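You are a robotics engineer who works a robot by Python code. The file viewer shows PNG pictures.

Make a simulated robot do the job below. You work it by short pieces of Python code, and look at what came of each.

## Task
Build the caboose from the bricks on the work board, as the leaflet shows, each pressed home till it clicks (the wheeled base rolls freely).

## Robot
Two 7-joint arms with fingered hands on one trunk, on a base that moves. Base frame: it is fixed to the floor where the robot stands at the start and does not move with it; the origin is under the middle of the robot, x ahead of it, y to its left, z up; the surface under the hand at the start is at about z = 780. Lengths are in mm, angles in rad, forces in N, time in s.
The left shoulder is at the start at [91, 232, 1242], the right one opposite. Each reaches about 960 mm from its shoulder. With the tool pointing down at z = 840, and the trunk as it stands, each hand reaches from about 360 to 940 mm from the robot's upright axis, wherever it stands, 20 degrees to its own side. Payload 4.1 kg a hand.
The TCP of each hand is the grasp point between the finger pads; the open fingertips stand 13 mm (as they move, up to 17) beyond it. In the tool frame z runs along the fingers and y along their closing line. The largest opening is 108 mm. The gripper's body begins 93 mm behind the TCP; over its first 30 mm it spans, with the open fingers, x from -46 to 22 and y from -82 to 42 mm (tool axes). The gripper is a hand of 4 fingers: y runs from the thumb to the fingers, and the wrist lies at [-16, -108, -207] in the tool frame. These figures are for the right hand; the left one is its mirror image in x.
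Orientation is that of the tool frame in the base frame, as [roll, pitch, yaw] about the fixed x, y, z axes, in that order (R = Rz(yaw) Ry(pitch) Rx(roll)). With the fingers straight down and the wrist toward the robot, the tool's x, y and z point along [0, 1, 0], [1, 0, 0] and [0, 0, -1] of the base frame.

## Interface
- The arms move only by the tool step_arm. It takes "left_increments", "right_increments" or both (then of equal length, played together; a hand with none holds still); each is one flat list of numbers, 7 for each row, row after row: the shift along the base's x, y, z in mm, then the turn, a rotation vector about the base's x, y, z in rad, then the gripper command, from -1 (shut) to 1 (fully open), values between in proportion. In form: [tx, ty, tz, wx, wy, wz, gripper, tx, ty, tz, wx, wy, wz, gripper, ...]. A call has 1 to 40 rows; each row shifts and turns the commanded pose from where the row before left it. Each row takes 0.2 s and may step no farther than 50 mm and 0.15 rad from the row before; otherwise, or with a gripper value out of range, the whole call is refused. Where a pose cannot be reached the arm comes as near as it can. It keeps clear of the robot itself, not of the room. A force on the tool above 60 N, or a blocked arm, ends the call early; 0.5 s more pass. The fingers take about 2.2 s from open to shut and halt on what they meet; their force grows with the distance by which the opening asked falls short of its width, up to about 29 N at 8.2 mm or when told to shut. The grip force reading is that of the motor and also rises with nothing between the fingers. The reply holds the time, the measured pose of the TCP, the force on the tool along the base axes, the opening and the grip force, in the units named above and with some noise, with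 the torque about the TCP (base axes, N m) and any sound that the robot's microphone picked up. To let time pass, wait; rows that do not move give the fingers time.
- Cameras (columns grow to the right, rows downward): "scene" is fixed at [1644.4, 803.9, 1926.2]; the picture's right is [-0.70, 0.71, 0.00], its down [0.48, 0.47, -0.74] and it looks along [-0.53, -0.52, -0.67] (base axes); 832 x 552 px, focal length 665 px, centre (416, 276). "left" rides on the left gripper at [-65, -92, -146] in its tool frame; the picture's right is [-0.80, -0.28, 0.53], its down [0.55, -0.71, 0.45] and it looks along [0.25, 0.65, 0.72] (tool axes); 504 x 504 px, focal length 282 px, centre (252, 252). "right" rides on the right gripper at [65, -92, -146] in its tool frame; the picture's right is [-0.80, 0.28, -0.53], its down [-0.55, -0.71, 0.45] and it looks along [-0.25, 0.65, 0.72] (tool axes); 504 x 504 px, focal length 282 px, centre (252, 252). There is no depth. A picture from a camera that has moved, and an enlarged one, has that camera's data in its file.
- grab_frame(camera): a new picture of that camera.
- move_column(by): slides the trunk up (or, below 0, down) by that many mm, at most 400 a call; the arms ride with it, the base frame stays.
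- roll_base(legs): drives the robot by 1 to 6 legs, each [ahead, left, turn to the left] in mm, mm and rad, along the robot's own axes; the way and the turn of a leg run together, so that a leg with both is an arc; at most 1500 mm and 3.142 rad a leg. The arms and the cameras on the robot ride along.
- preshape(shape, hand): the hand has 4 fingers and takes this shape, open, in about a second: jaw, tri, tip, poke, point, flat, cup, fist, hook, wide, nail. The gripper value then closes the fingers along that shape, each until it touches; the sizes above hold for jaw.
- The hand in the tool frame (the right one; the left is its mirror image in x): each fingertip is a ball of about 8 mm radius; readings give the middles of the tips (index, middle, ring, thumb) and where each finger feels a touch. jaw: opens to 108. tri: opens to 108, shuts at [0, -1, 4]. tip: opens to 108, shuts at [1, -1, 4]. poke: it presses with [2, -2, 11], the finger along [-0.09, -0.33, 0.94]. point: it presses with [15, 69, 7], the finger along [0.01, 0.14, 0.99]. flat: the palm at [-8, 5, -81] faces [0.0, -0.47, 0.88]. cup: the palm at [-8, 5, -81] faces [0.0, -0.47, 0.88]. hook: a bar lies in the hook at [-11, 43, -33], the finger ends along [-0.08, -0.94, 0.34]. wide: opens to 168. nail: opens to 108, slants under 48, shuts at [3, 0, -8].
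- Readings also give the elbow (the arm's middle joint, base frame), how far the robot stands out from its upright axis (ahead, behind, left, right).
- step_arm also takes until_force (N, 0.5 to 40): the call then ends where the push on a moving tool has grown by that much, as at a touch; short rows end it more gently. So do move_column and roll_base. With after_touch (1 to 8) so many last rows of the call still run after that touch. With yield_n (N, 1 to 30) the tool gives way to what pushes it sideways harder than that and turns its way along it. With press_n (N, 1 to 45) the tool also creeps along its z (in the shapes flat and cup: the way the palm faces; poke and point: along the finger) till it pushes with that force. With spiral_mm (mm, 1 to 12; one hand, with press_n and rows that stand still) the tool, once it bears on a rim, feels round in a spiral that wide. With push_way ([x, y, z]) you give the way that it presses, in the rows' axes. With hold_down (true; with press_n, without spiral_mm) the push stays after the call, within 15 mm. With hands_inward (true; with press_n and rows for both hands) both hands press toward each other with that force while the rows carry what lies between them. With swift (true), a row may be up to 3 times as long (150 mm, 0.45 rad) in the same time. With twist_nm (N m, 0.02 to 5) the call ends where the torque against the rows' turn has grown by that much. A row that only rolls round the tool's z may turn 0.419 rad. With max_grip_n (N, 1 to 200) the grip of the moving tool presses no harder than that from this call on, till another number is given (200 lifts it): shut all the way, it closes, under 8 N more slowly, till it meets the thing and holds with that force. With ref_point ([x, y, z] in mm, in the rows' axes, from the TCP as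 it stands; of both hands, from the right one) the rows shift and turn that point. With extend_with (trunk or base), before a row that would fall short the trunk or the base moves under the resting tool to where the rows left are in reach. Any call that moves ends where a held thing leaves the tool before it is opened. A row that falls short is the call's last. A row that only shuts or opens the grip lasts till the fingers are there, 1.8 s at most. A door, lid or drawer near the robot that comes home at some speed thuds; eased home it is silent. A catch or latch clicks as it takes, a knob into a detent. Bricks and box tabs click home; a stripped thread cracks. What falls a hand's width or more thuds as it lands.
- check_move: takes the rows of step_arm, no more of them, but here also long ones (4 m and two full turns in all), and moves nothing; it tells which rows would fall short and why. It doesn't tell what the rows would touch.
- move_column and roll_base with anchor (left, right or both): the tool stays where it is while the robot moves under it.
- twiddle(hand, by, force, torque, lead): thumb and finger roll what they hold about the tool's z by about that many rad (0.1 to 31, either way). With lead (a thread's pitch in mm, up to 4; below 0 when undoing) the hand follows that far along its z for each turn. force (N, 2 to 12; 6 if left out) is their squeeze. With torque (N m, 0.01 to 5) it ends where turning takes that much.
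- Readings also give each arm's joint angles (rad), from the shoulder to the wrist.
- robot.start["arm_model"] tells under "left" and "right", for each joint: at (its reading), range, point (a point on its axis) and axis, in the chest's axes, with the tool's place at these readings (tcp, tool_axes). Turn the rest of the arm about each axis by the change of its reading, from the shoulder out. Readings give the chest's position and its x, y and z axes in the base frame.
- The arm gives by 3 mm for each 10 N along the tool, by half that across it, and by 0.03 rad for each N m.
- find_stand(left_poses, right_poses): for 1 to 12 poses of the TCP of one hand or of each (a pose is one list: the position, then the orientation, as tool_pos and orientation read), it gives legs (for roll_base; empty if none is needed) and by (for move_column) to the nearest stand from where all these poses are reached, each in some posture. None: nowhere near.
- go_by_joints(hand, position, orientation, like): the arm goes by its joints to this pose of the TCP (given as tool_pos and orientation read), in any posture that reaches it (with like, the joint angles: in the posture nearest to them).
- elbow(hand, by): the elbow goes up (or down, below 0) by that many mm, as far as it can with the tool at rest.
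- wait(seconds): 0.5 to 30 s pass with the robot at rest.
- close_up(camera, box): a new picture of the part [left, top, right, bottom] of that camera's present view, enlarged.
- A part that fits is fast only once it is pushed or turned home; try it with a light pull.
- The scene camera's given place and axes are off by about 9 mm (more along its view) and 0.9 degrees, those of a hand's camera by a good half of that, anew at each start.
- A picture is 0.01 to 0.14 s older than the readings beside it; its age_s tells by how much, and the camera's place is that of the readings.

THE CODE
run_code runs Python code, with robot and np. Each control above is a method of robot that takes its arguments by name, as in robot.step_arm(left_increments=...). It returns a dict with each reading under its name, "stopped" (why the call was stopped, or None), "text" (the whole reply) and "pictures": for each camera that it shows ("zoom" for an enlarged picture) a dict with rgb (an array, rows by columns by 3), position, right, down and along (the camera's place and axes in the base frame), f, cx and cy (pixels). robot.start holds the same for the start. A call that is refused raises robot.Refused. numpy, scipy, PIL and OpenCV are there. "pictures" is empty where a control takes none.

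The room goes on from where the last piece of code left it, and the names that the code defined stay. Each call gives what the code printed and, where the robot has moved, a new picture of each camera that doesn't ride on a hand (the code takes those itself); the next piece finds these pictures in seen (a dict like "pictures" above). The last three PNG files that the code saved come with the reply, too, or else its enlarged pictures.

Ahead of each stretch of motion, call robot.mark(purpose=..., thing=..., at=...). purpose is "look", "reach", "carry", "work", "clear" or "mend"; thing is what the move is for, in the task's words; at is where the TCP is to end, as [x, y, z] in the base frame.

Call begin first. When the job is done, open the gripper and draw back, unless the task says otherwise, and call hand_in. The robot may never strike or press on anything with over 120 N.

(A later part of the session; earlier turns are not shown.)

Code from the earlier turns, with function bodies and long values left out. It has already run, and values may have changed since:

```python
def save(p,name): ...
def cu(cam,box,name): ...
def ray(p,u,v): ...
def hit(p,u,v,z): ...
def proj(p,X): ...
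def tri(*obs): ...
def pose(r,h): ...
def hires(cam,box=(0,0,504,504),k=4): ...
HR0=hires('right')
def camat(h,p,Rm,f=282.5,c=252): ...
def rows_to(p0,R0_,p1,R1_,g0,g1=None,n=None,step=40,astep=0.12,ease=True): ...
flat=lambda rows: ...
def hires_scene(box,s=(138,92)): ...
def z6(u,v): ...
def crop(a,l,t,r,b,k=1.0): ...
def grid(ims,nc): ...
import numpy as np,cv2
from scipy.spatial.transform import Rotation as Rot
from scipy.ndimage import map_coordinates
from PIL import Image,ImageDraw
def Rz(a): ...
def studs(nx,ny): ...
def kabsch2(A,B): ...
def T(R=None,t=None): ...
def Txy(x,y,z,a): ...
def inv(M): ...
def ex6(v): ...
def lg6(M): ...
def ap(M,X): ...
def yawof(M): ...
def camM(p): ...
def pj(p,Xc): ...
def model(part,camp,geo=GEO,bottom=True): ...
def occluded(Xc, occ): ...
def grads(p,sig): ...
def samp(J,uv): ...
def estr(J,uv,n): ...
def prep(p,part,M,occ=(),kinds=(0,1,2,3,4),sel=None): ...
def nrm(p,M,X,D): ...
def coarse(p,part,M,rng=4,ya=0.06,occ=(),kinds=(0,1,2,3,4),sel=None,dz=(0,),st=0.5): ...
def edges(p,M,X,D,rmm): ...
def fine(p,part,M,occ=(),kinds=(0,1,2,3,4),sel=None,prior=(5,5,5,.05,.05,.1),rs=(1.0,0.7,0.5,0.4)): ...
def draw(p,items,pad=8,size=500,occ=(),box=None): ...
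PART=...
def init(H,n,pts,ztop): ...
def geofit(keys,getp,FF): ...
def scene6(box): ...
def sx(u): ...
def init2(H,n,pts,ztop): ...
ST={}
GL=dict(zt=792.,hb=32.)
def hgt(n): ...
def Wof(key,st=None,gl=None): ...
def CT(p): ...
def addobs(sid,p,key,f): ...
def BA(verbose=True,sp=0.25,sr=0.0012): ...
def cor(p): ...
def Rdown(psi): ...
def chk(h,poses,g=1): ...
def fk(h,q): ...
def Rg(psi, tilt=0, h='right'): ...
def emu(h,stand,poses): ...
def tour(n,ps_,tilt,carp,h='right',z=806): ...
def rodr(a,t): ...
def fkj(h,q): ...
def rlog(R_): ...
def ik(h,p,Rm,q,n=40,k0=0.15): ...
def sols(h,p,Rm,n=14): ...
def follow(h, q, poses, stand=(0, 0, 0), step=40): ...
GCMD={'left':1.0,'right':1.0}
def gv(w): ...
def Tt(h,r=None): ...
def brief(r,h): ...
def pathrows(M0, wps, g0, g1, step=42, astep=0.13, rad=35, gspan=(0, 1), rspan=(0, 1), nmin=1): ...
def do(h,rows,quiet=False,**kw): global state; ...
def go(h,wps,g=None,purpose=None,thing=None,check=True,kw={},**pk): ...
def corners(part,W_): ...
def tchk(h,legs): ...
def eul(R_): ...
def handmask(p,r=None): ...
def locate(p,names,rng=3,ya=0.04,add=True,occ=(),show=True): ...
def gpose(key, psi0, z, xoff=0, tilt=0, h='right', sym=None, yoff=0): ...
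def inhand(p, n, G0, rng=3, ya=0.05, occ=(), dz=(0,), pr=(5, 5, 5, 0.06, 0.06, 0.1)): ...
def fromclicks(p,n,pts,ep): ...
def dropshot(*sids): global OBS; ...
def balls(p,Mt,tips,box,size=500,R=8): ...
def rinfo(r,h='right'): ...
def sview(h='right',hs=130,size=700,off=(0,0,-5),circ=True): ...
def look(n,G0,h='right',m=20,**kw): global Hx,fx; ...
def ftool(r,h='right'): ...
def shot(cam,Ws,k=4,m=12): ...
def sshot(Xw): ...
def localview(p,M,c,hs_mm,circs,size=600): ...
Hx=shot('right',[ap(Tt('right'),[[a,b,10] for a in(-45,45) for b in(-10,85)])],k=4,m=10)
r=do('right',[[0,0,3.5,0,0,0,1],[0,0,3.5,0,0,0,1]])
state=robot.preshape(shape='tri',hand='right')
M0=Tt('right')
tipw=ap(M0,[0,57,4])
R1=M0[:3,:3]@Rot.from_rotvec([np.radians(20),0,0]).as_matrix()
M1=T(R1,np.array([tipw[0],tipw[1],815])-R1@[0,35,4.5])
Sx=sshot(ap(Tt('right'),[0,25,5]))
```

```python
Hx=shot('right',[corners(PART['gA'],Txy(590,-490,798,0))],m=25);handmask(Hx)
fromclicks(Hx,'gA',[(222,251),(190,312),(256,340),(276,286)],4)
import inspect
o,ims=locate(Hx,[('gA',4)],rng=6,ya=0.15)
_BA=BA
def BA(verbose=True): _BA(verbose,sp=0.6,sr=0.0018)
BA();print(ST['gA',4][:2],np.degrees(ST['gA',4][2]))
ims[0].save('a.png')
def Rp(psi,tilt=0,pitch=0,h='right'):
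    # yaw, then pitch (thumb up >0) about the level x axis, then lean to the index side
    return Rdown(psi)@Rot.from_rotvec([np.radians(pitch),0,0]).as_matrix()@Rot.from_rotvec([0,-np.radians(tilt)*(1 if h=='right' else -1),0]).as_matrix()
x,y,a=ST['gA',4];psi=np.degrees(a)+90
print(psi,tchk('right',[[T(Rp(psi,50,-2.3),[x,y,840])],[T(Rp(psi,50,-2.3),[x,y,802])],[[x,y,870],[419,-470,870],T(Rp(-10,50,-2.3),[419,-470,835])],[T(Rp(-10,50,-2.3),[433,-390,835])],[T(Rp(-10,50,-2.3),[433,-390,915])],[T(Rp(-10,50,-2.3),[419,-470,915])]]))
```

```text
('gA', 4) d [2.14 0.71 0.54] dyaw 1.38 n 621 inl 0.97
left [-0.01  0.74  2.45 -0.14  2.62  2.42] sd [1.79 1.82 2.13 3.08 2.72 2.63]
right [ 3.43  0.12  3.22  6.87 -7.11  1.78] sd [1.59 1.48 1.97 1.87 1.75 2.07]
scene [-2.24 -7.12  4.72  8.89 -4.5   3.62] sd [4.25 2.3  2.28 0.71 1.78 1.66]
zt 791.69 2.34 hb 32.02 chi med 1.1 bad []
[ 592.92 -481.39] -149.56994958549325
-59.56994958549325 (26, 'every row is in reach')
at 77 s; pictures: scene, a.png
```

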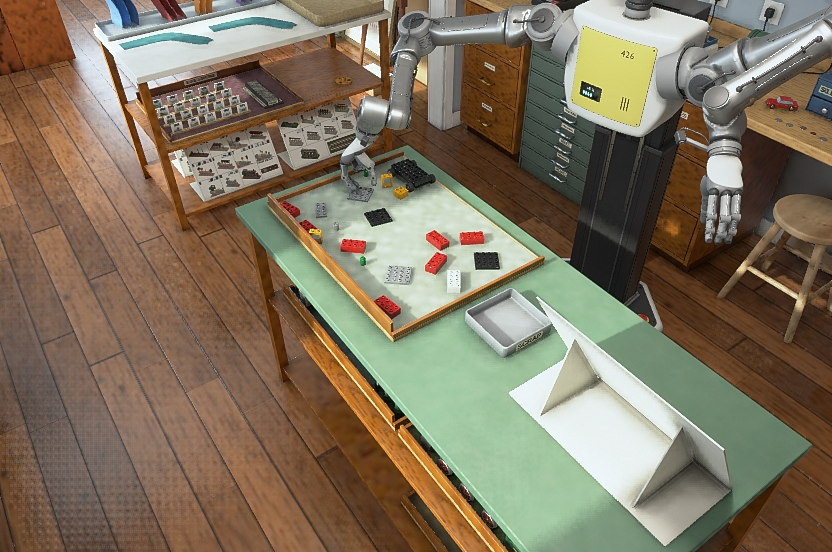

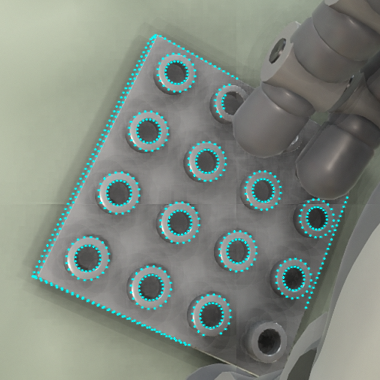

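```python
GP=np.array([-2.2,0,3.5])
def tp_pose(X,psi,tilt=0,pitch=0,gp=GP,h='right'):
    R_=Rp(psi,tilt,pitch,h);return T(R_,np.asarray(X,float)-R_@gp)
go('right',[Tt('right')[:3,3]+[0,0,12],tp_pose([x,y,828],psi,50,-2.3)],g=1,purpose='mend',thing='grey 4x4 plate',rad=10,rspan=(0.1,1),gspan=(0.4,1))
state=robot.preshape(shape='tip',hand='right');GCMD['right']=1
go('right',[tp_pose([x,y,811],psi,50,-2.3)],g=gv(74),nmin=5,gspan=(0,.7));rinfo(state)
Hx=shot('right',[corners(PART[n[0]],Wof(n)) for n in(('gA',4),('yel',0),('wA',0),('cA',0),('g24',0))],m=15);handmask(Hx)
o,ims=locate(Hx,[('gA',4),'cA','g24','rG'],rng=5);BA()
grid([Image.fromarray(Hx['full']['rgb']),ims[0].resize((504,504)),sview(size=504)],3).save('a.png')
```

```text
t=80.5 right pos [ 597.2 -479.8  827.8] ori [3.08, 0.873, 0.482] F [-0.5, 0.6, 0.2] Tq [0.01, 0.02, -0.01] w 106.1 gf 0.1 | stop: None []
   err [ 0.76 -0.51 -0.76] [-0.14  1.39 -1.93] rows 11
t=82.9 right pos [ 594.9 -480.9  811.8] ori [3.08, 0.873, 0.482] F [0.4, 0.5, -0.1] Tq [0.03, 0.0, 0.0] w 68.1 gf 0.2 | stop: None []
   err [-1.54 -1.61  0.24] [-0.14  1.39 -1.93] rows 5
['right_fingertips: [[0.9, 39.9, 4.4], [-10.2, -4.8, -51.8], [-26.3, -8.5, -60.1], [-4.4, -39.6, 3.3]]']
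('gA', 4) d [-0.45 -0.71 -1.1 ] dyaw -0.2 n 670 inl 0.87
('cA', 0) not seen
('g24', 0) d [ 1.06 -0.78 -1.68] dyaw -0.38 n 425 inl 0.92
('rG', 0) d [-1.52  2.22 -0.87] dyaw -1.82 n 268 inl 0.62
left [ 0.52 -0.2   3.31  0.72  3.14  3.11] sd [1.25 1.62 1.19 2.99 2.66 2.52]
right [ 4.06 -0.08  4.32  7.15 -6.34  2.83] sd [0.97 0.97 0.73 1.78 1.52 1.6 ]
scene [-5.35 -6.61  4.91  8.92 -3.63  4.51] sd [3.6  1.59 1.64 0.71 1.55 1.44]
zt 791.24 0.92 hb 32.01 chi med 1.3 bad []
at 83 s; pictures: scene, a.png
```

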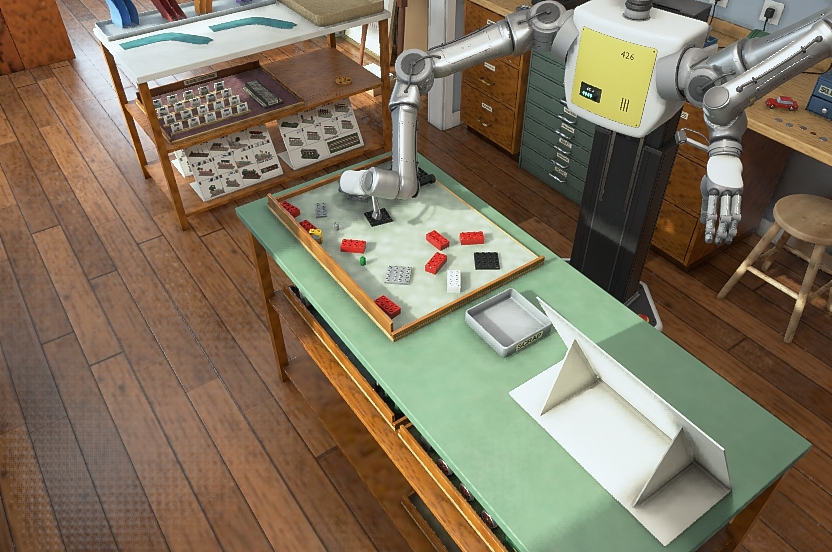

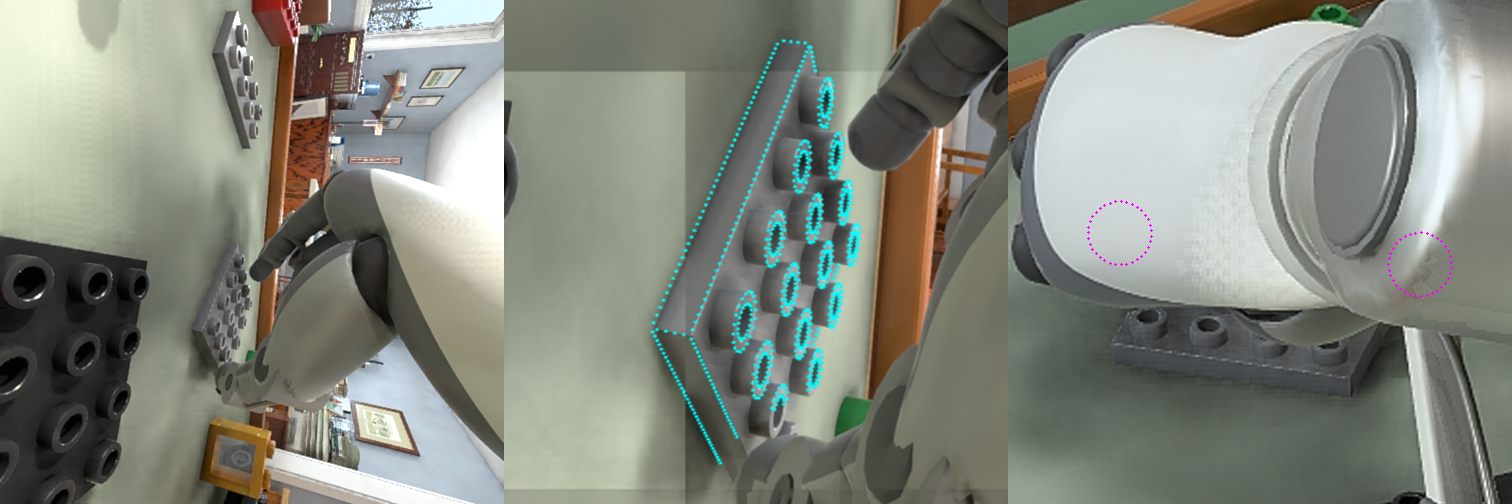

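```python
def tipsin(G,r=None,h='right'):
    r=r or state;return ap(inv(G),np.array([r[h+'_fingertips'][i] for i in(0,3)])+[0,-2.4,0])
def wrench(r,h='right'):
    F_=np.array(r.get(h+'_mean force',r[h+'_wrist_force']));Tq=np.array(r[h+'_ft_torque'])*1000;y_=Tt(h,r)[:3,1]*[1,1,0];y_/=np.linalg.norm(y_);x_=np.cross([0,0,1],y_);Fi=np.array(r[h+'_wrist_force'])
    print('   Fz',F_[2],'bearing point along y',round(float(-(Tq@x_)/max(Fi[2],.5)),0),'along x',round(float((Tq@y_)/max(Fi[2],.5)),0))
G=inv(Hx['tool'])@CT(Hx)@o['gA']['M'];print(tipsin(G))
W_=Hx['tool']@G;gpw=ap(Hx['tool'],GP+[0,-2.4,0]);d=W_[:3,3]+[0,0,1.5]-gpw;print(d)
r=do('right',[list(d*u)+[0,0,0,gv(74)] for u in(.35,.35,.2,.1,0,0,0)]);rinfo(r);wrench(r)
G=look('gA',inv(Tt('right'))@W_);print(tipsin(G))
draw(Hx,[(PART['gA'],fx['M'])],size=700,pad=14).save('a.png')
```

```text
[[ -2.35  37.56  10.77]
 [  0.54 -42.06  12.27]]
[  0.46  -2.52 -10.59]
t=84.8 right pos [ 597.7 -483.1  801.5] ori [3.079, 0.874, 0.484] F [-0.1, 0.2, 2.0] Tq [0.0, 0.07, -0.03] w 67.3 gf 0.1 | stop: None []
['right_mean force: [0.25, -0.11, 3.15]', 'right_fingertips: [[-0.4, 40.4, 5.0], [-10.2, -4.8, -51.8], [-26.4, -8.3, -62.1], [-4.4, -39.6, 3.3]]']
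   Fz 3.15 bearing point along y -18.0 along x -30.0
gA in tool [-1.72 -1.02  6.93] world [ 593.41 -483.86  798.59] rpy deg [  -0.04   -0.05 -150.14] n 513 inl 0.87
[[ -2.74  38.95   1.82]
 [ -0.63 -41.14   2.7 ]]
at 85 s; pictures: scene, a.png
```

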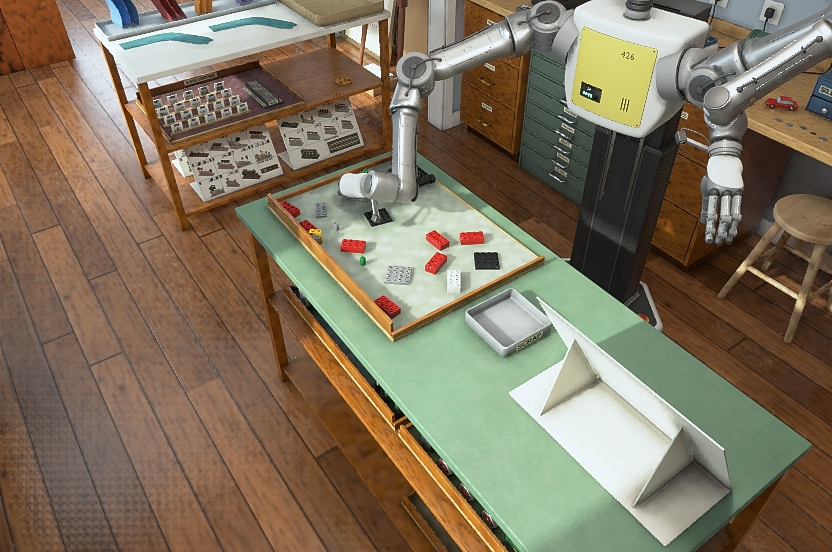

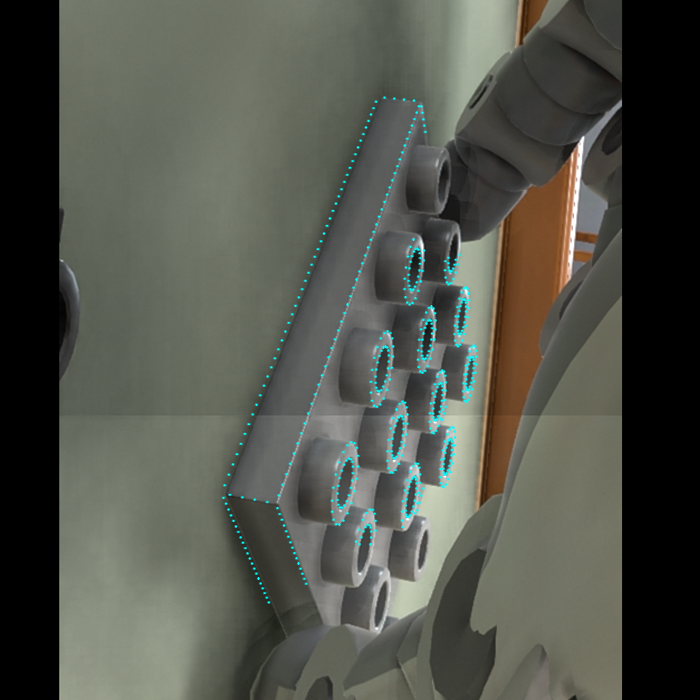

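```python
r=do('right',[[0,0,0,0,0,0,gv(w)] for w in(66,62,58,58,58)],max_grip_n=6);rinfo(r);wrench(r)
G=look('gA',G);print(tipsin(G))
draw(Hx,[(PART['gA'],fx['M'])],size=700,pad=14).save('a.png')
```

```text
t=86.5 right pos [ 596.9 -481.6  804.5] ori [3.082, 0.875, 0.49] F [1.2, 0.2, 11.8] Tq [0.15, 0.27, 0.1] w 54.4 gf 1.2 | stop: None []
['right_mean force: [0.56, -0.14, 6.59]', 'right_fingertips: [[-0.3, 34.9, 4.1], [-9.6, -4.2, -55.7], [-26.9, -7.5, -64.9], [-2.8, -34.9, 3.3]]']
   Fz 6.59 bearing point along y -23.0 along x -13.0
gA in tool [-3.31  0.33  7.28] world [ 590.67 -485.34  802.28] rpy deg [   0.12   -0.1  -155.95] n 432 inl 0.39
[[ -8.02  31.45   0.94]
 [  0.94 -37.82   0.75]]
at 87 s; pictures: scene, a.png
```

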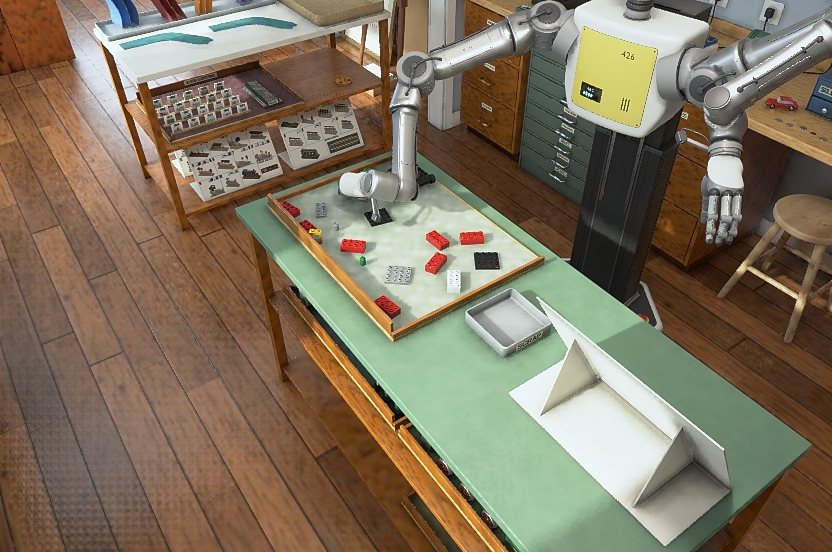

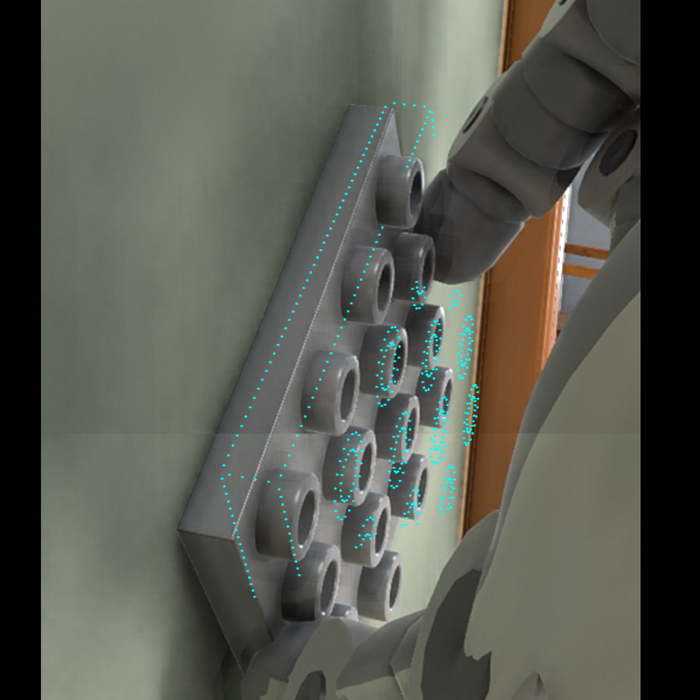

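```python
G=look('gA',inv(Hx['tool'])@W_,dz=(-2,0,2),rng=4);print(tipsin(G));fh=fx
Hh=shot('right',[corners(PART['gA'],Hx['tool']@G)],k=6,m=20);handmask(Hh);Gh,fh=inhand(Hh,'gA',G)
tp=tipsin(Gh)
grid([localview(Hh,fh['M'],c,20,[(c,8,(255,0,255))]) for c in tp],2).save('a.png')
```

```text
gA in tool [ 0.52 -2.87  7.7 ] world [ 590.94 -481.61  798.95] rpy deg [  -0.07    0.05 -150.14] n 474 inl 0.86
[[ -2.7   35.19   4.36]
 [ -0.81 -34.63   3.96]]
gA in tool [ 0.36 -2.66  8.09] world [ 590.7  -482.01  798.83] rpy deg [  -0.05    0.02 -150.07] n 474 inl 0.91
at 87 s; pictures: a.png
```

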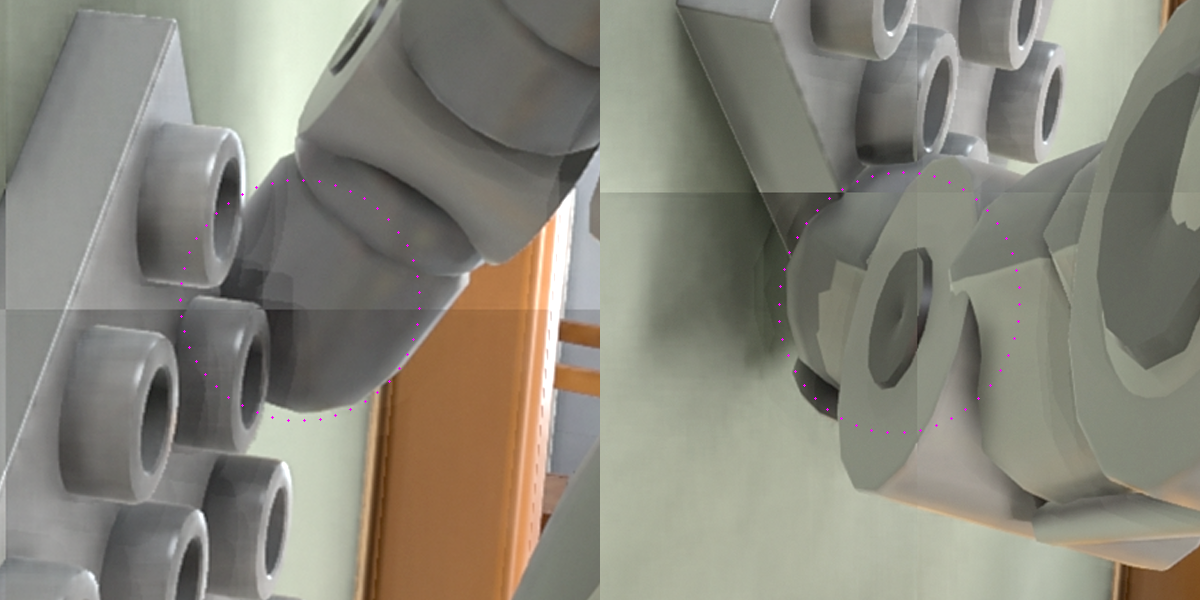

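```python
r=do('right',[[0,0,0,0,0,0,gv(w)] for w in(64,70,70,70)],max_grip_n=3);rinfo(r);wrench(r)
r=do('right',[[0,0,0,0,0,0,gv(w)] for w in(66,63,62,62,62)],max_grip_n=3);rinfo(r);wrench(r)
G=look('gA',inv(Tt('right'))@Hh['tool']@Gh,dz=(-2,0,2),rng=4);print(tipsin(G))
Hh=shot('right',[corners(PART['gA'],Hx['tool']@G)],k=6,m=20);handmask(Hh);Gh,fh=inhand(Hh,'gA',G)
grid([localview(Hh,fh['M'],c,20,[(c,8,(255,0,255))]) for c in tipsin(Gh)],2).save('a.png')
```

```text
t=88.9 right pos [ 599.3 -481.6  805.7] ori [3.089, 0.879, 0.495] F [-0.2, 0.2, 0.1] Tq [0.02, -0.05, 0.0] w 70.0 gf 0.1 | stop: None []
['right_mean force: [-0.07, -0.07, 0.76]', 'right_fingertips: [[-0.6, 41.8, 4.0], [-10.4, -3.6, -51.0], [-27.0, -6.7, -60.2], [-5.6, -43.3, 2.6]]']
   Fz 0.76 bearing point along y 17.0 along x 106.0
t=90.9 right pos [ 599.3 -481.6  805.7] ori [3.089, 0.879, 0.495] F [0.6, -0.6, -1.2] Tq [0.0, 0.0, 0.03] w 64.0 gf 0.1 | stop: None []
['right_mean force: [0.05, -0.14, -0.13]', 'right_fingertips: [[-0.2, 38.2, 3.9], [-10.4, -3.6, -51.0], [-27.0, -7.3, -59.4], [-4.4, -38.7, 2.3]]']
   Fz -0.13 bearing point along y -0.0 along x 0.0
gA in tool [ 0.38 -2.97  8.92] world [ 592.57 -483.78  798.14] rpy deg [  -0.     -0.03 -150.01] n 528 inl 0.88
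[[ -4.01  38.56   4.99]
 [ -1.54 -38.41   6.57]]
gA in tool [ 0.29 -2.87  9.13] world [ 592.44 -483.98  798.07] rpy deg [   0.01   -0.03 -149.99] n 528 inl 0.9
at 91 s; pictures: scene, a.png
```

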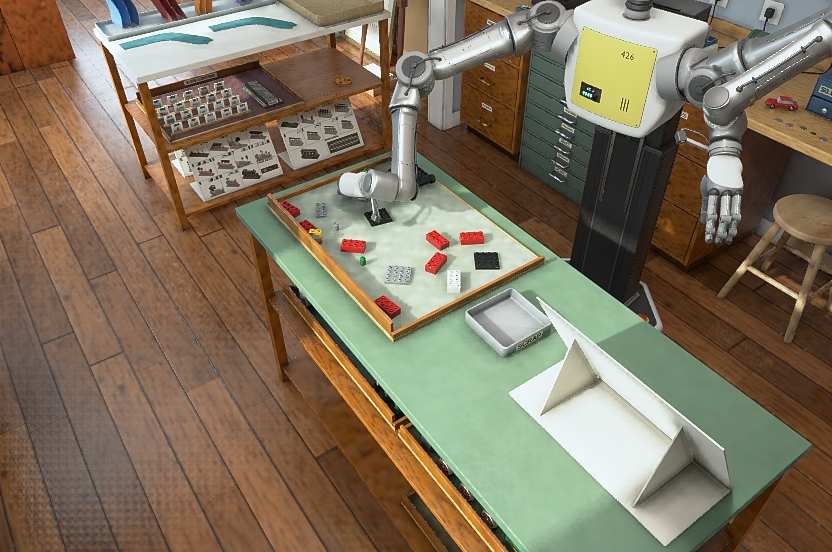

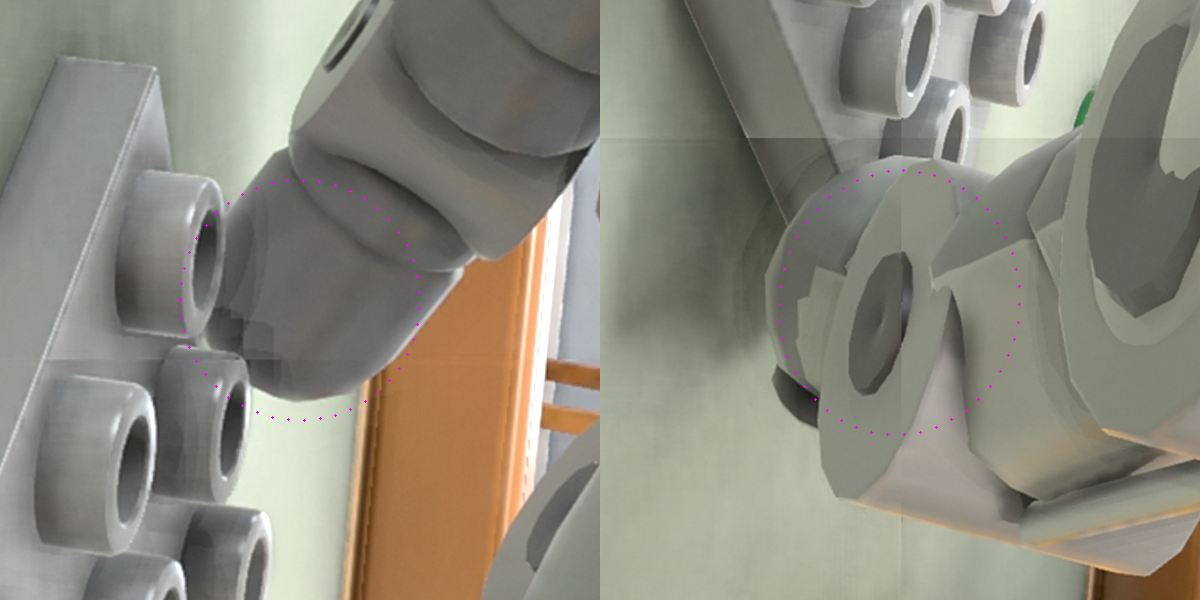

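```python
xl=Rdown(psi)[:,0];d=xl*(-2.7)+[0,0,-5.0];w_=xl*(-0.014)
r=do('right',[list(d*u)+list(w_*u)+[gv(62)] for u in(.4,.35,.25,0,0,0)],max_grip_n=3);rinfo(r);wrench(r)
G=look('gA',inv(Tt('right'))@Hh['tool']@Gh,dz=(-2,0,2),rng=4);print(tipsin(G))
Hh=shot('right',[corners(PART['gA'],Hx['tool']@G)],k=6,m=20);handmask(Hh);Gh,fh=inhand(Hh,'gA',G)
grid([localview(Hh,fh['M'],c,20,[(c,8,(255,0,255))]) for c in tipsin(Gh)],2).save('a.png')
```

```text
t=92.6 right pos [ 596.3 -481.5  802.3] ori [3.069, 0.877, 0.474] F [4.0, -0.9, 17.4] Tq [0.43, 0.59, -0.08] w 62.0 gf 0.4 | stop: None []
['right_mean force: [3.13, -0.82, 14.64]', 'right_fingertips: [[-0.1, 37.3, 3.7], [-10.3, -4.7, -53.5], [-27.1, -6.8, -62.1], [-4.0, -37.5, 1.6]]', 'right_touch: [-, -, -, [-0.1, -41.4, 12.2]]']
   Fz 14.64 bearing point along y -38.0 along x -17.0
gA in tool [-1.8  -0.97  6.92] world [ 592.59 -485.61  797.34] rpy deg [  -0.11   -0.04 -154.29] n 497 inl 0.87
[[ -6.39  35.4    2.56]
 [  0.43 -39.22   3.13]]
gA in tool [-1.9  -0.84  7.17] world [ 592.44 -485.86  797.27] rpy deg [  -0.07   -0.04 -154.26] n 497 inl 0.9
at 93 s; pictures: scene, a.png
```

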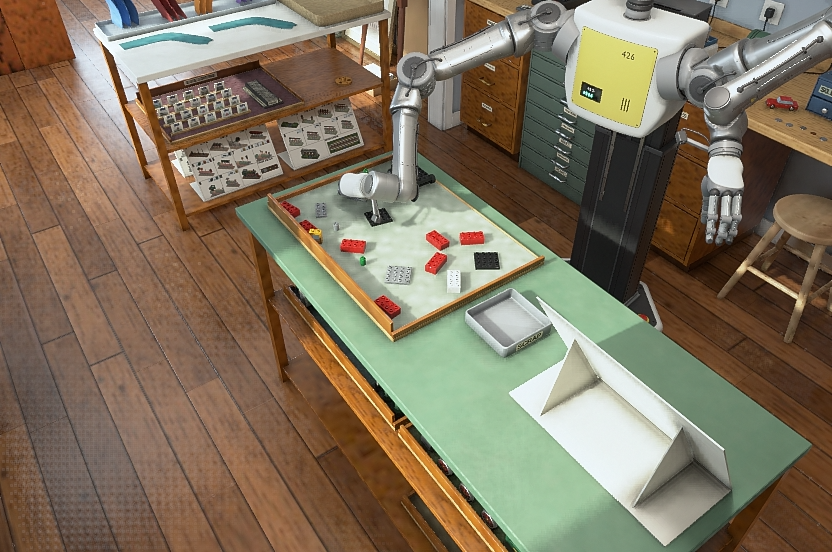

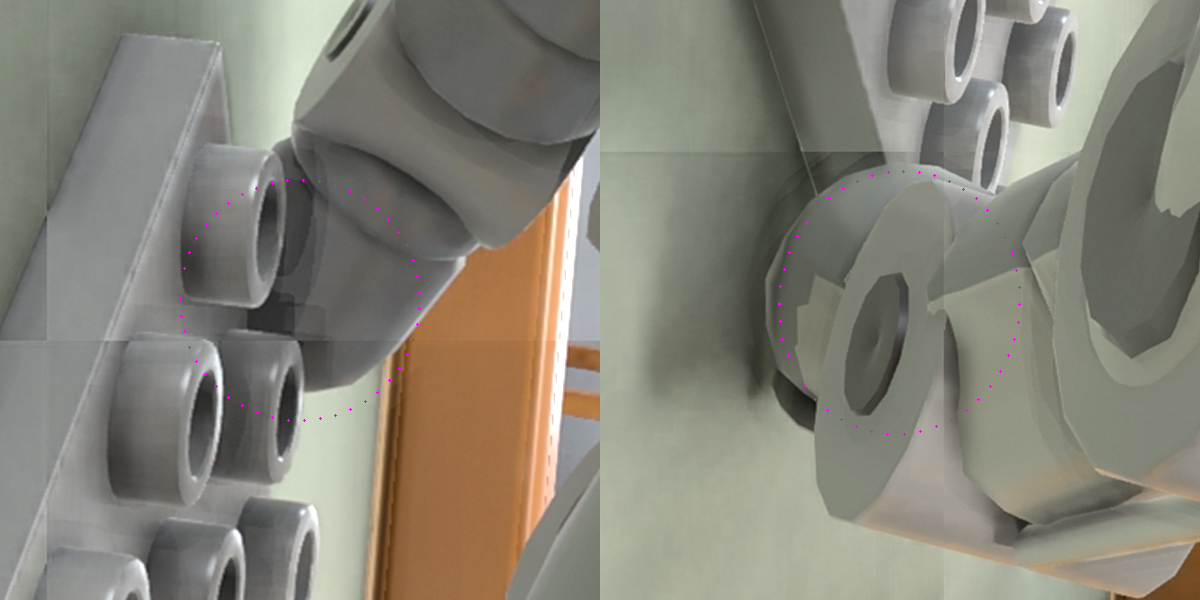

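```python
w_=xl*(0.012)
r=do('right',[[0,0,z]+list(w_*u)+[gv(62)] for z,u in((3,.5),(3,.5),(3,0),(3,0),(2,0),(0,0),(0,0))],max_grip_n=3);rinfo(r);wrench(r)
G=look('gA',inv(Tt('right'))@Hh['tool']@Gh,dz=(-2,0,2,4,6,8),rng=4);print(tipsin(G))
draw(Hx,[(PART['gA'],fx['M'])],size=700,pad=14).save('a.png')
```

```text
t=94.2 right pos [ 594.  -483.8  809.8] ori [3.075, 0.868, 0.479] F [-0.2, 0.2, -0.2] Tq [-0.02, -0.01, 0.0] w 63.4 gf 0.0 | stop: None []
['right_mean force: [-0.26, 0.04, 0.54]', 'right_fingertips: [[-0.3, 37.4, 5.0], [-9.9, -3.9, -51.1], [-27.6, -6.8, -59.4], [-3.8, -38.0, 3.0]]']
   Fz 0.54 bearing point along y 45.0 along x -3.0
gA in tool [ 5.19 -2.88 10.14] world [ 589.89 -484.05  798.25] rpy deg [   0.09    0.06 -155.12] n 599 inl 0.86
[[ -4.    37.31   9.14]
 [  4.01 -37.77   9.85]]
at 94 s; pictures: scene, a.png
```

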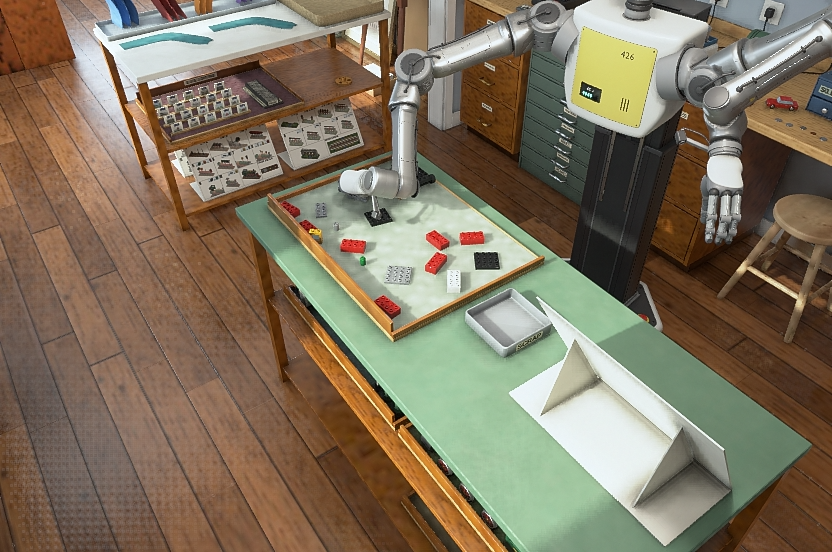

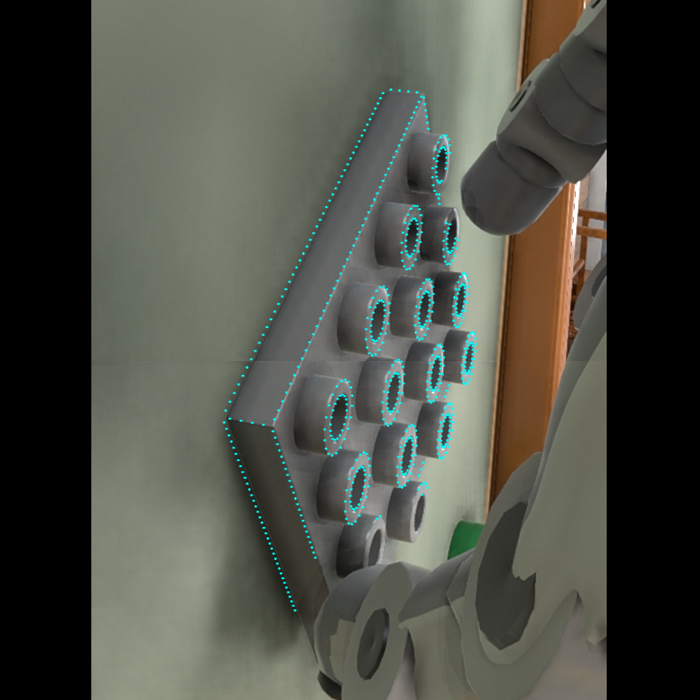

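```python
W_=Hx['tool']@G;psi=np.degrees(yawof(W_))+90-0.5;xl=Rdown(psi)[:,0]
Mn=tp_pose(W_[:3,3]+[0,0,9.5],psi,50,-2.5,gp=GP+[0,-2.4,0]);M0=Hx['tool']
d=Mn[:3,3]-M0[:3,3];w_=Rot.from_matrix(Mn[:3,:3]@M0[:3,:3].T).as_rotvec();print(d,w_)
r=do('right',[list(d*u)+list(w_*u)+[gv(w)] for u,w in((.5,59),(.5,59),(0,59))]+[[0,0,z,0,0,0,gv(59)] for z in(-3,-3,-2.5,-1.5,0,0)],max_grip_n=200);rinfo(r);wrench(r)
G=look('gA',inv(Tt('right'))@W_,dz=(-2,0,2),rng=4);print(tipsin(G))
Hh=shot('right',[corners(PART['gA'],Hx['tool']@G)],k=6,m=20);handmask(Hh);Gh,fh=inhand(Hh,'gA',G)
grid([localview(Hh,fh['M'],c,20,[(c,8,(255,0,255))]) for c in tipsin(Gh)],2).save('a.png')
```

```text
[-0.29 -0.61 -0.47] [-0.    0.01 -0.11]
t=96.5 right pos [ 594.2 -484.1  803.1] ori [3.07, 0.877, 0.369] F [1.3, 0.1, 13.9] Tq [-0.12, -0.05, 0.04] w 47.7 gf 4.2 | stop: None []
['right_mean force: [0.36, -0.92, 8.9]', 'right_fingertips: [[-0.5, 28.4, 3.9], [-9.2, -3.9, -55.9], [-26.8, -7.8, -63.3], [-1.6, -28.9, 2.1]]', 'right_touch: [[0.8, 30.0, 8.8], -, -, [0.5, -28.8, 4.3]]']
   Fz 8.9 bearing point along y 9.0 along x -0.0
gA in tool [ 0.93 -1.58  6.45] world [ 591.41 -484.69  799.  ] rpy deg [   0.15    0.1  -156.01] n 403 inl 0.84
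[[ -1.24  27.42   3.98]
 [ -1.54 -29.92   3.35]]
gA in tool [ 0.81 -1.42  6.74] world [ 591.2  -484.96  798.91] rpy deg [   0.19    0.08 -155.96] n 403 inl 0.88
at 96 s; pictures: scene, a.png
```

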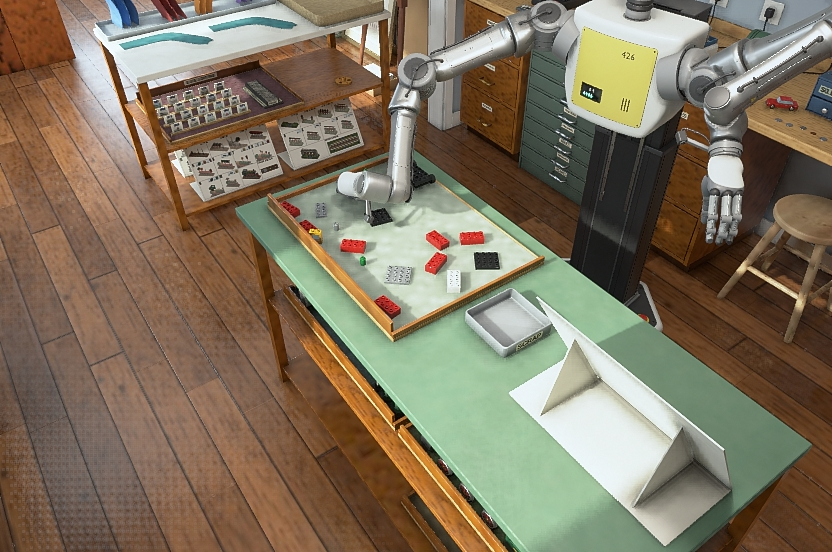

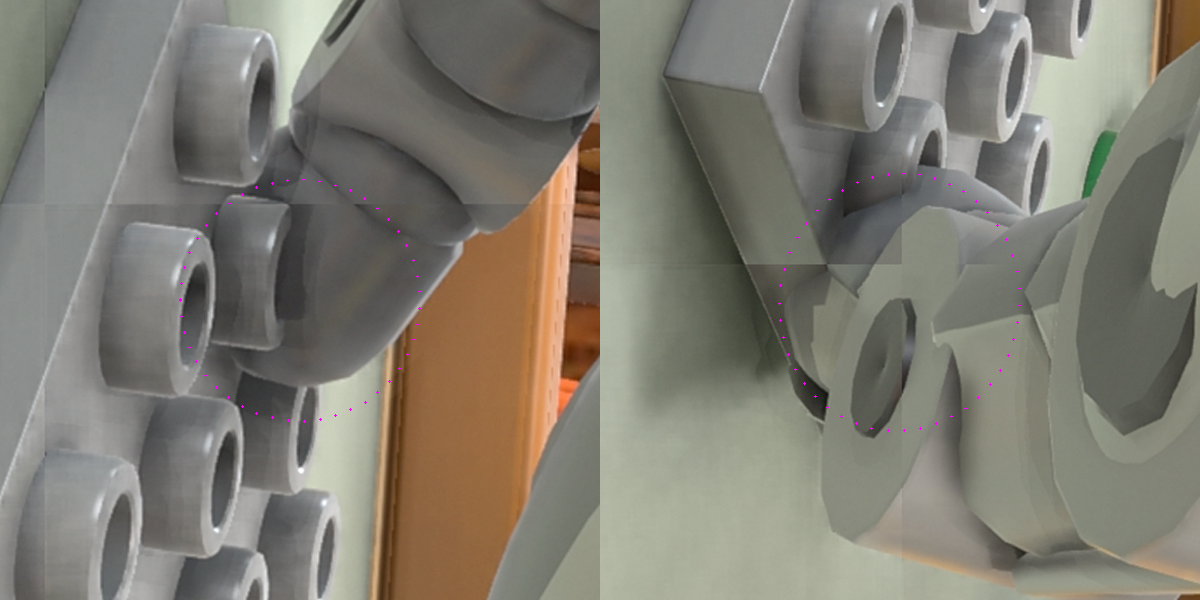

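```python
r=do('right',[[0,0,z,0,0,0,gv(w)] for z,w in((1,54),(1,62),(2,70),(3,76),(4,80),(5,80),(3,80))],max_grip_n=3);rinfo(r);wrench(r)
G=look('gA',inv(Tt('right'))@Hh['tool']@Gh,dz=(-2,0,2),rng=5);print(tipsin(G))
W_=Hx['tool']@G;ST['gA',5]=np.array([W_[0,3],W_[1,3],yawof(W_)])
a=draw(Hx,[(PART['gA'],fx['M'])],size=552,pad=14)
Sx=sshot([400,-270,790]);grid([a,Image.fromarray(Sx['rgb'])],2).save('a.png')
crop(HR0['rgb'],0,1200,800,1900,1.2).save('b.png')
```

```text
t=98.4 right pos [ 594.4 -483.5  817.1] ori [3.071, 0.877, 0.372] F [0.1, -0.3, -0.2] Tq [0.0, -0.01, -0.04] w 77.3 gf 0.0 | stop: None []
['right_fingertips: [[-0.7, 46.7, 4.1], [-8.5, -4.6, -51.3], [-27.0, -6.5, -59.4], [-5.6, -47.7, 2.2]]']
   Fz -0.2 bearing point along y 8.0 along x 18.0
gA in tool [12.78 -1.7  14.49] world [ 593.27 -484.3   798.57] rpy deg [  -0.03   -0.11 -156.37] n 769 inl 0.89
[[  0.02  45.18  19.09]
 [  2.92 -49.32  19.77]]
at 98 s; pictures: scene, a.png, b.png
```

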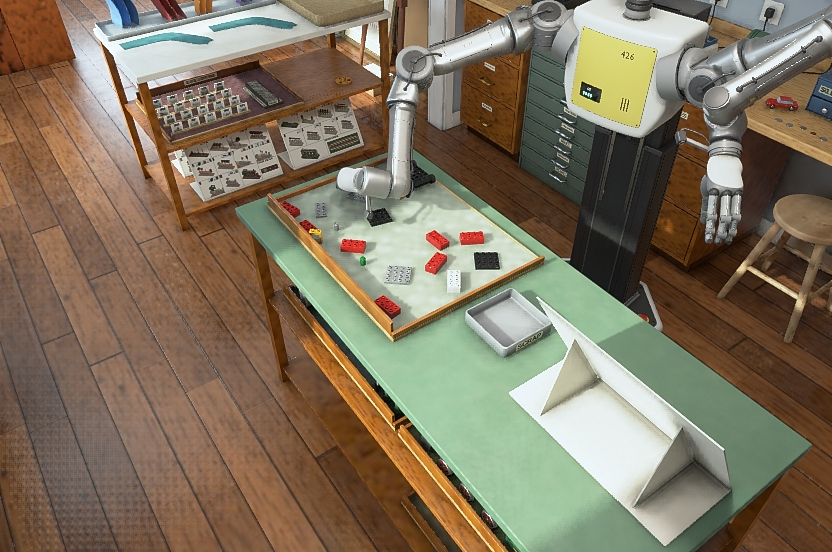

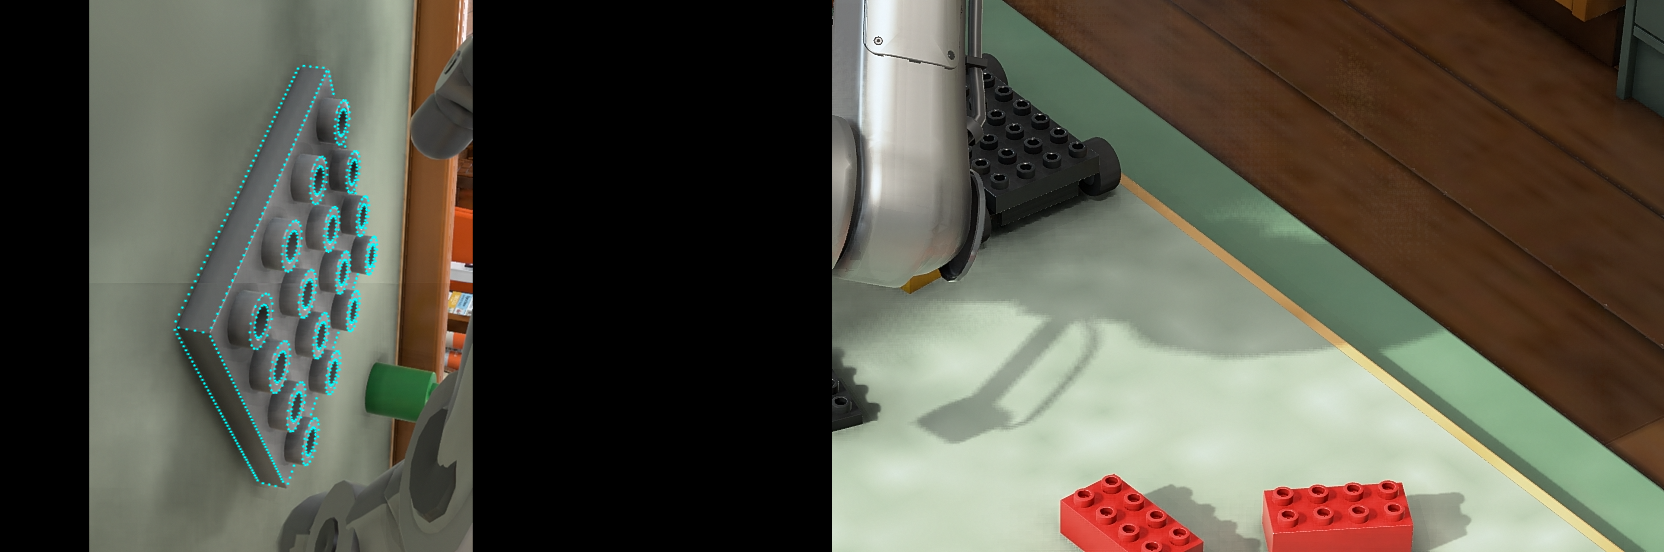

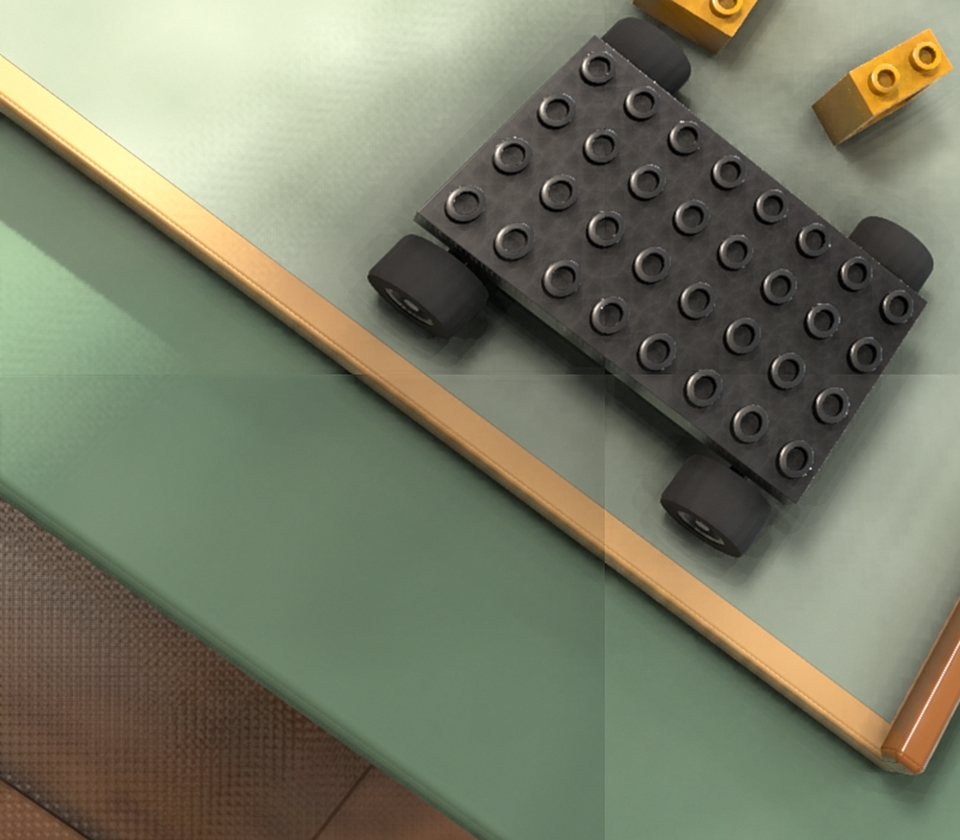

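```python
def sampw(p,X):
    uv=pj(p,ap(inv(CT(p)),X))-0.5;return np.stack([map_coordinates(p['rgb'][...,c].astype(float),[uv[...,1],uv[...,0]],order=1) for c in range(3)],-1)
ea=np.array([np.cos(np.radians(-9.9)),np.sin(np.radians(-9.9)),0]);eb=np.array([-ea[1],ea[0],0]);O=np.array([352,-547,GL['zt']])
aa=np.arange(-25,15,0.25)
for p,bs,nm in((Sx,(230,280,330,380,430),'scene'),(HR0,(40,100,160,220,260),'hand')):
  for b in bs:
    c=np.mean([sampw(p,O+aa[:,None]*ea+(b+db)*eb) for db in(-4,-2,0,2,4)],0);v=(c[:,0]-c[:,1])/(c.sum(1)+1);m=v>(v.max()+np.median(v[-20:]))/2
    print(nm,b,aa[m].min(),aa[m].max())
import matplotlib;matplotlib.use('Agg');import matplotlib.pyplot as plt
CUR={n:(n,0) for n in PART};CUR['gA']=('gA',5)
def plotmap(paths=(),name='a.png'):
    fig,ax=plt.subplots(figsize=(9,7))
    for n,k in CUR.items():
        part=PART[n];C=ap(Wof(k),[[a*part[0]*8,b*part[1]*8,0] for a,b in((1,1),(-1,1),(-1,-1),(1,-1),(1,1))]);ax.plot(-C[:,1],C[:,0],'k');ax.text(-ST[k][1],ST[k][0],n,ha='center')
    B=np.array([O+a*ea+b*eb for a,b in((-7,0),(465,0),(465,636),(-7,636),(-7,0))]);ax.plot(-B[:,1],B[:,0],'brown')
    for pth in paths:
        for x_,y_,a_,nx_,ny_ in pth:
            C=ap(Txy(x_,y_,0,np.radians(a_)),[[a*nx_*8,b*ny_*8,0] for a,b in((1,1),(-1,1),(-1,-1),(1,-1),(1,1))]);ax.plot(-C[:,1],C[:,0],'r',lw=.6)
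    ax.set_aspect('equal');ax.grid(alpha=.3);ax.set_xlabel('-y');ax.set_ylabel('x');fig.tight_layout();fig.savefig(name);plt.close(fig)
plotmap()
```

```text
scene 230 -5.0 1.5
scene 280 -5.0 1.5
scene 330 -4.75 1.5
scene 380 -5.0 1.5
scene 430 -5.0 1.75
hand 40 -7.0 1.5
hand 100 -6.5 1.75
hand 160 -6.5 2.0
hand 220 -6.25 2.0
hand 260 -6.25 -4.0
Traceback (most recent call last):
  File "code63", line 10, in <module>
    import matplotlib;matplotlib.use('Agg');import matplotlib.pyplot as plt
    ^^^^^^^^^^^^^^^^^
ModuleNotFoundError: No module named 'matplotlib'
at 98 s; pictures: none, as the robot has not moved
```

```python
AE=-5.7
CUR={n:(n,0) for n in PART};CUR['gA']=('gA',5)
def rect(x_,y_,a_,hx,hy): return ap(Txy(x_,y_,0,a_),[[a*hx,b*hy,0] for a,b in((1,1),(-1,1),(-1,-1),(1,-1))])
def plotmap(paths=(),name='a.png',k=1.25):
    im=np.full((int(640*k),int(780*k),3),255,np.uint8);px=lambda C:np.stack([(120-C[:,1])*k,(950-C[:,0])*k],1).astype(np.int32)
    for v in range(-600,101,100):cv2.line(im,(int((120-v)*k),0),(int((120-v)*k),999),(225,225,225));cv2.putText(im,str(v),(int((120-v)*k),12),0,.4,(0,0,200))
    for v in range(400,901,100):cv2.line(im,(0,int((950-v)*k)),(1999,int((950-v)*k)),(225,225,225));cv2.putText(im,str(v),(0,int((950-v)*k)),0,.4,(0,0,200))
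    for pth in paths:
        for x_,y_,a_,nx_,ny_ in pth:cv2.polylines(im,[px(rect(x_,y_,np.radians(a_),nx_*8,ny_*8))],True,(255,120,120))
    for n,key in CUR.items():
        x_,y_,a_=ST[key];part=PART[n];cv2.polylines(im,[px(rect(x_,y_,a_,part[0]*8,part[1]*8))],True,(0,0,0),1,cv2.LINE_AA);cv2.putText(im,n,tuple(int(v) for v in px(np.array([[x_-4,y_+9]]))[0]),0,.45,(0,0,0))
        if n=='base':
            for u in(-49,49):
                for v in(-41,41):c=ap(Txy(x_,y_,0,a_),[u,v,0]);cv2.polylines(im,[px(rect(c[0],c[1],a_,14,6))],True,(0,0,0))
    cv2.polylines(im,[px(np.array([O+a*ea+b*eb for a,b in((AE,0),(465,0),(465,636),(AE,636))]))],True,(150,80,0),2)
    Image.fromarray(im).save(name)
plotmap()
```

```text
at 98 s; pictures: a.png
```

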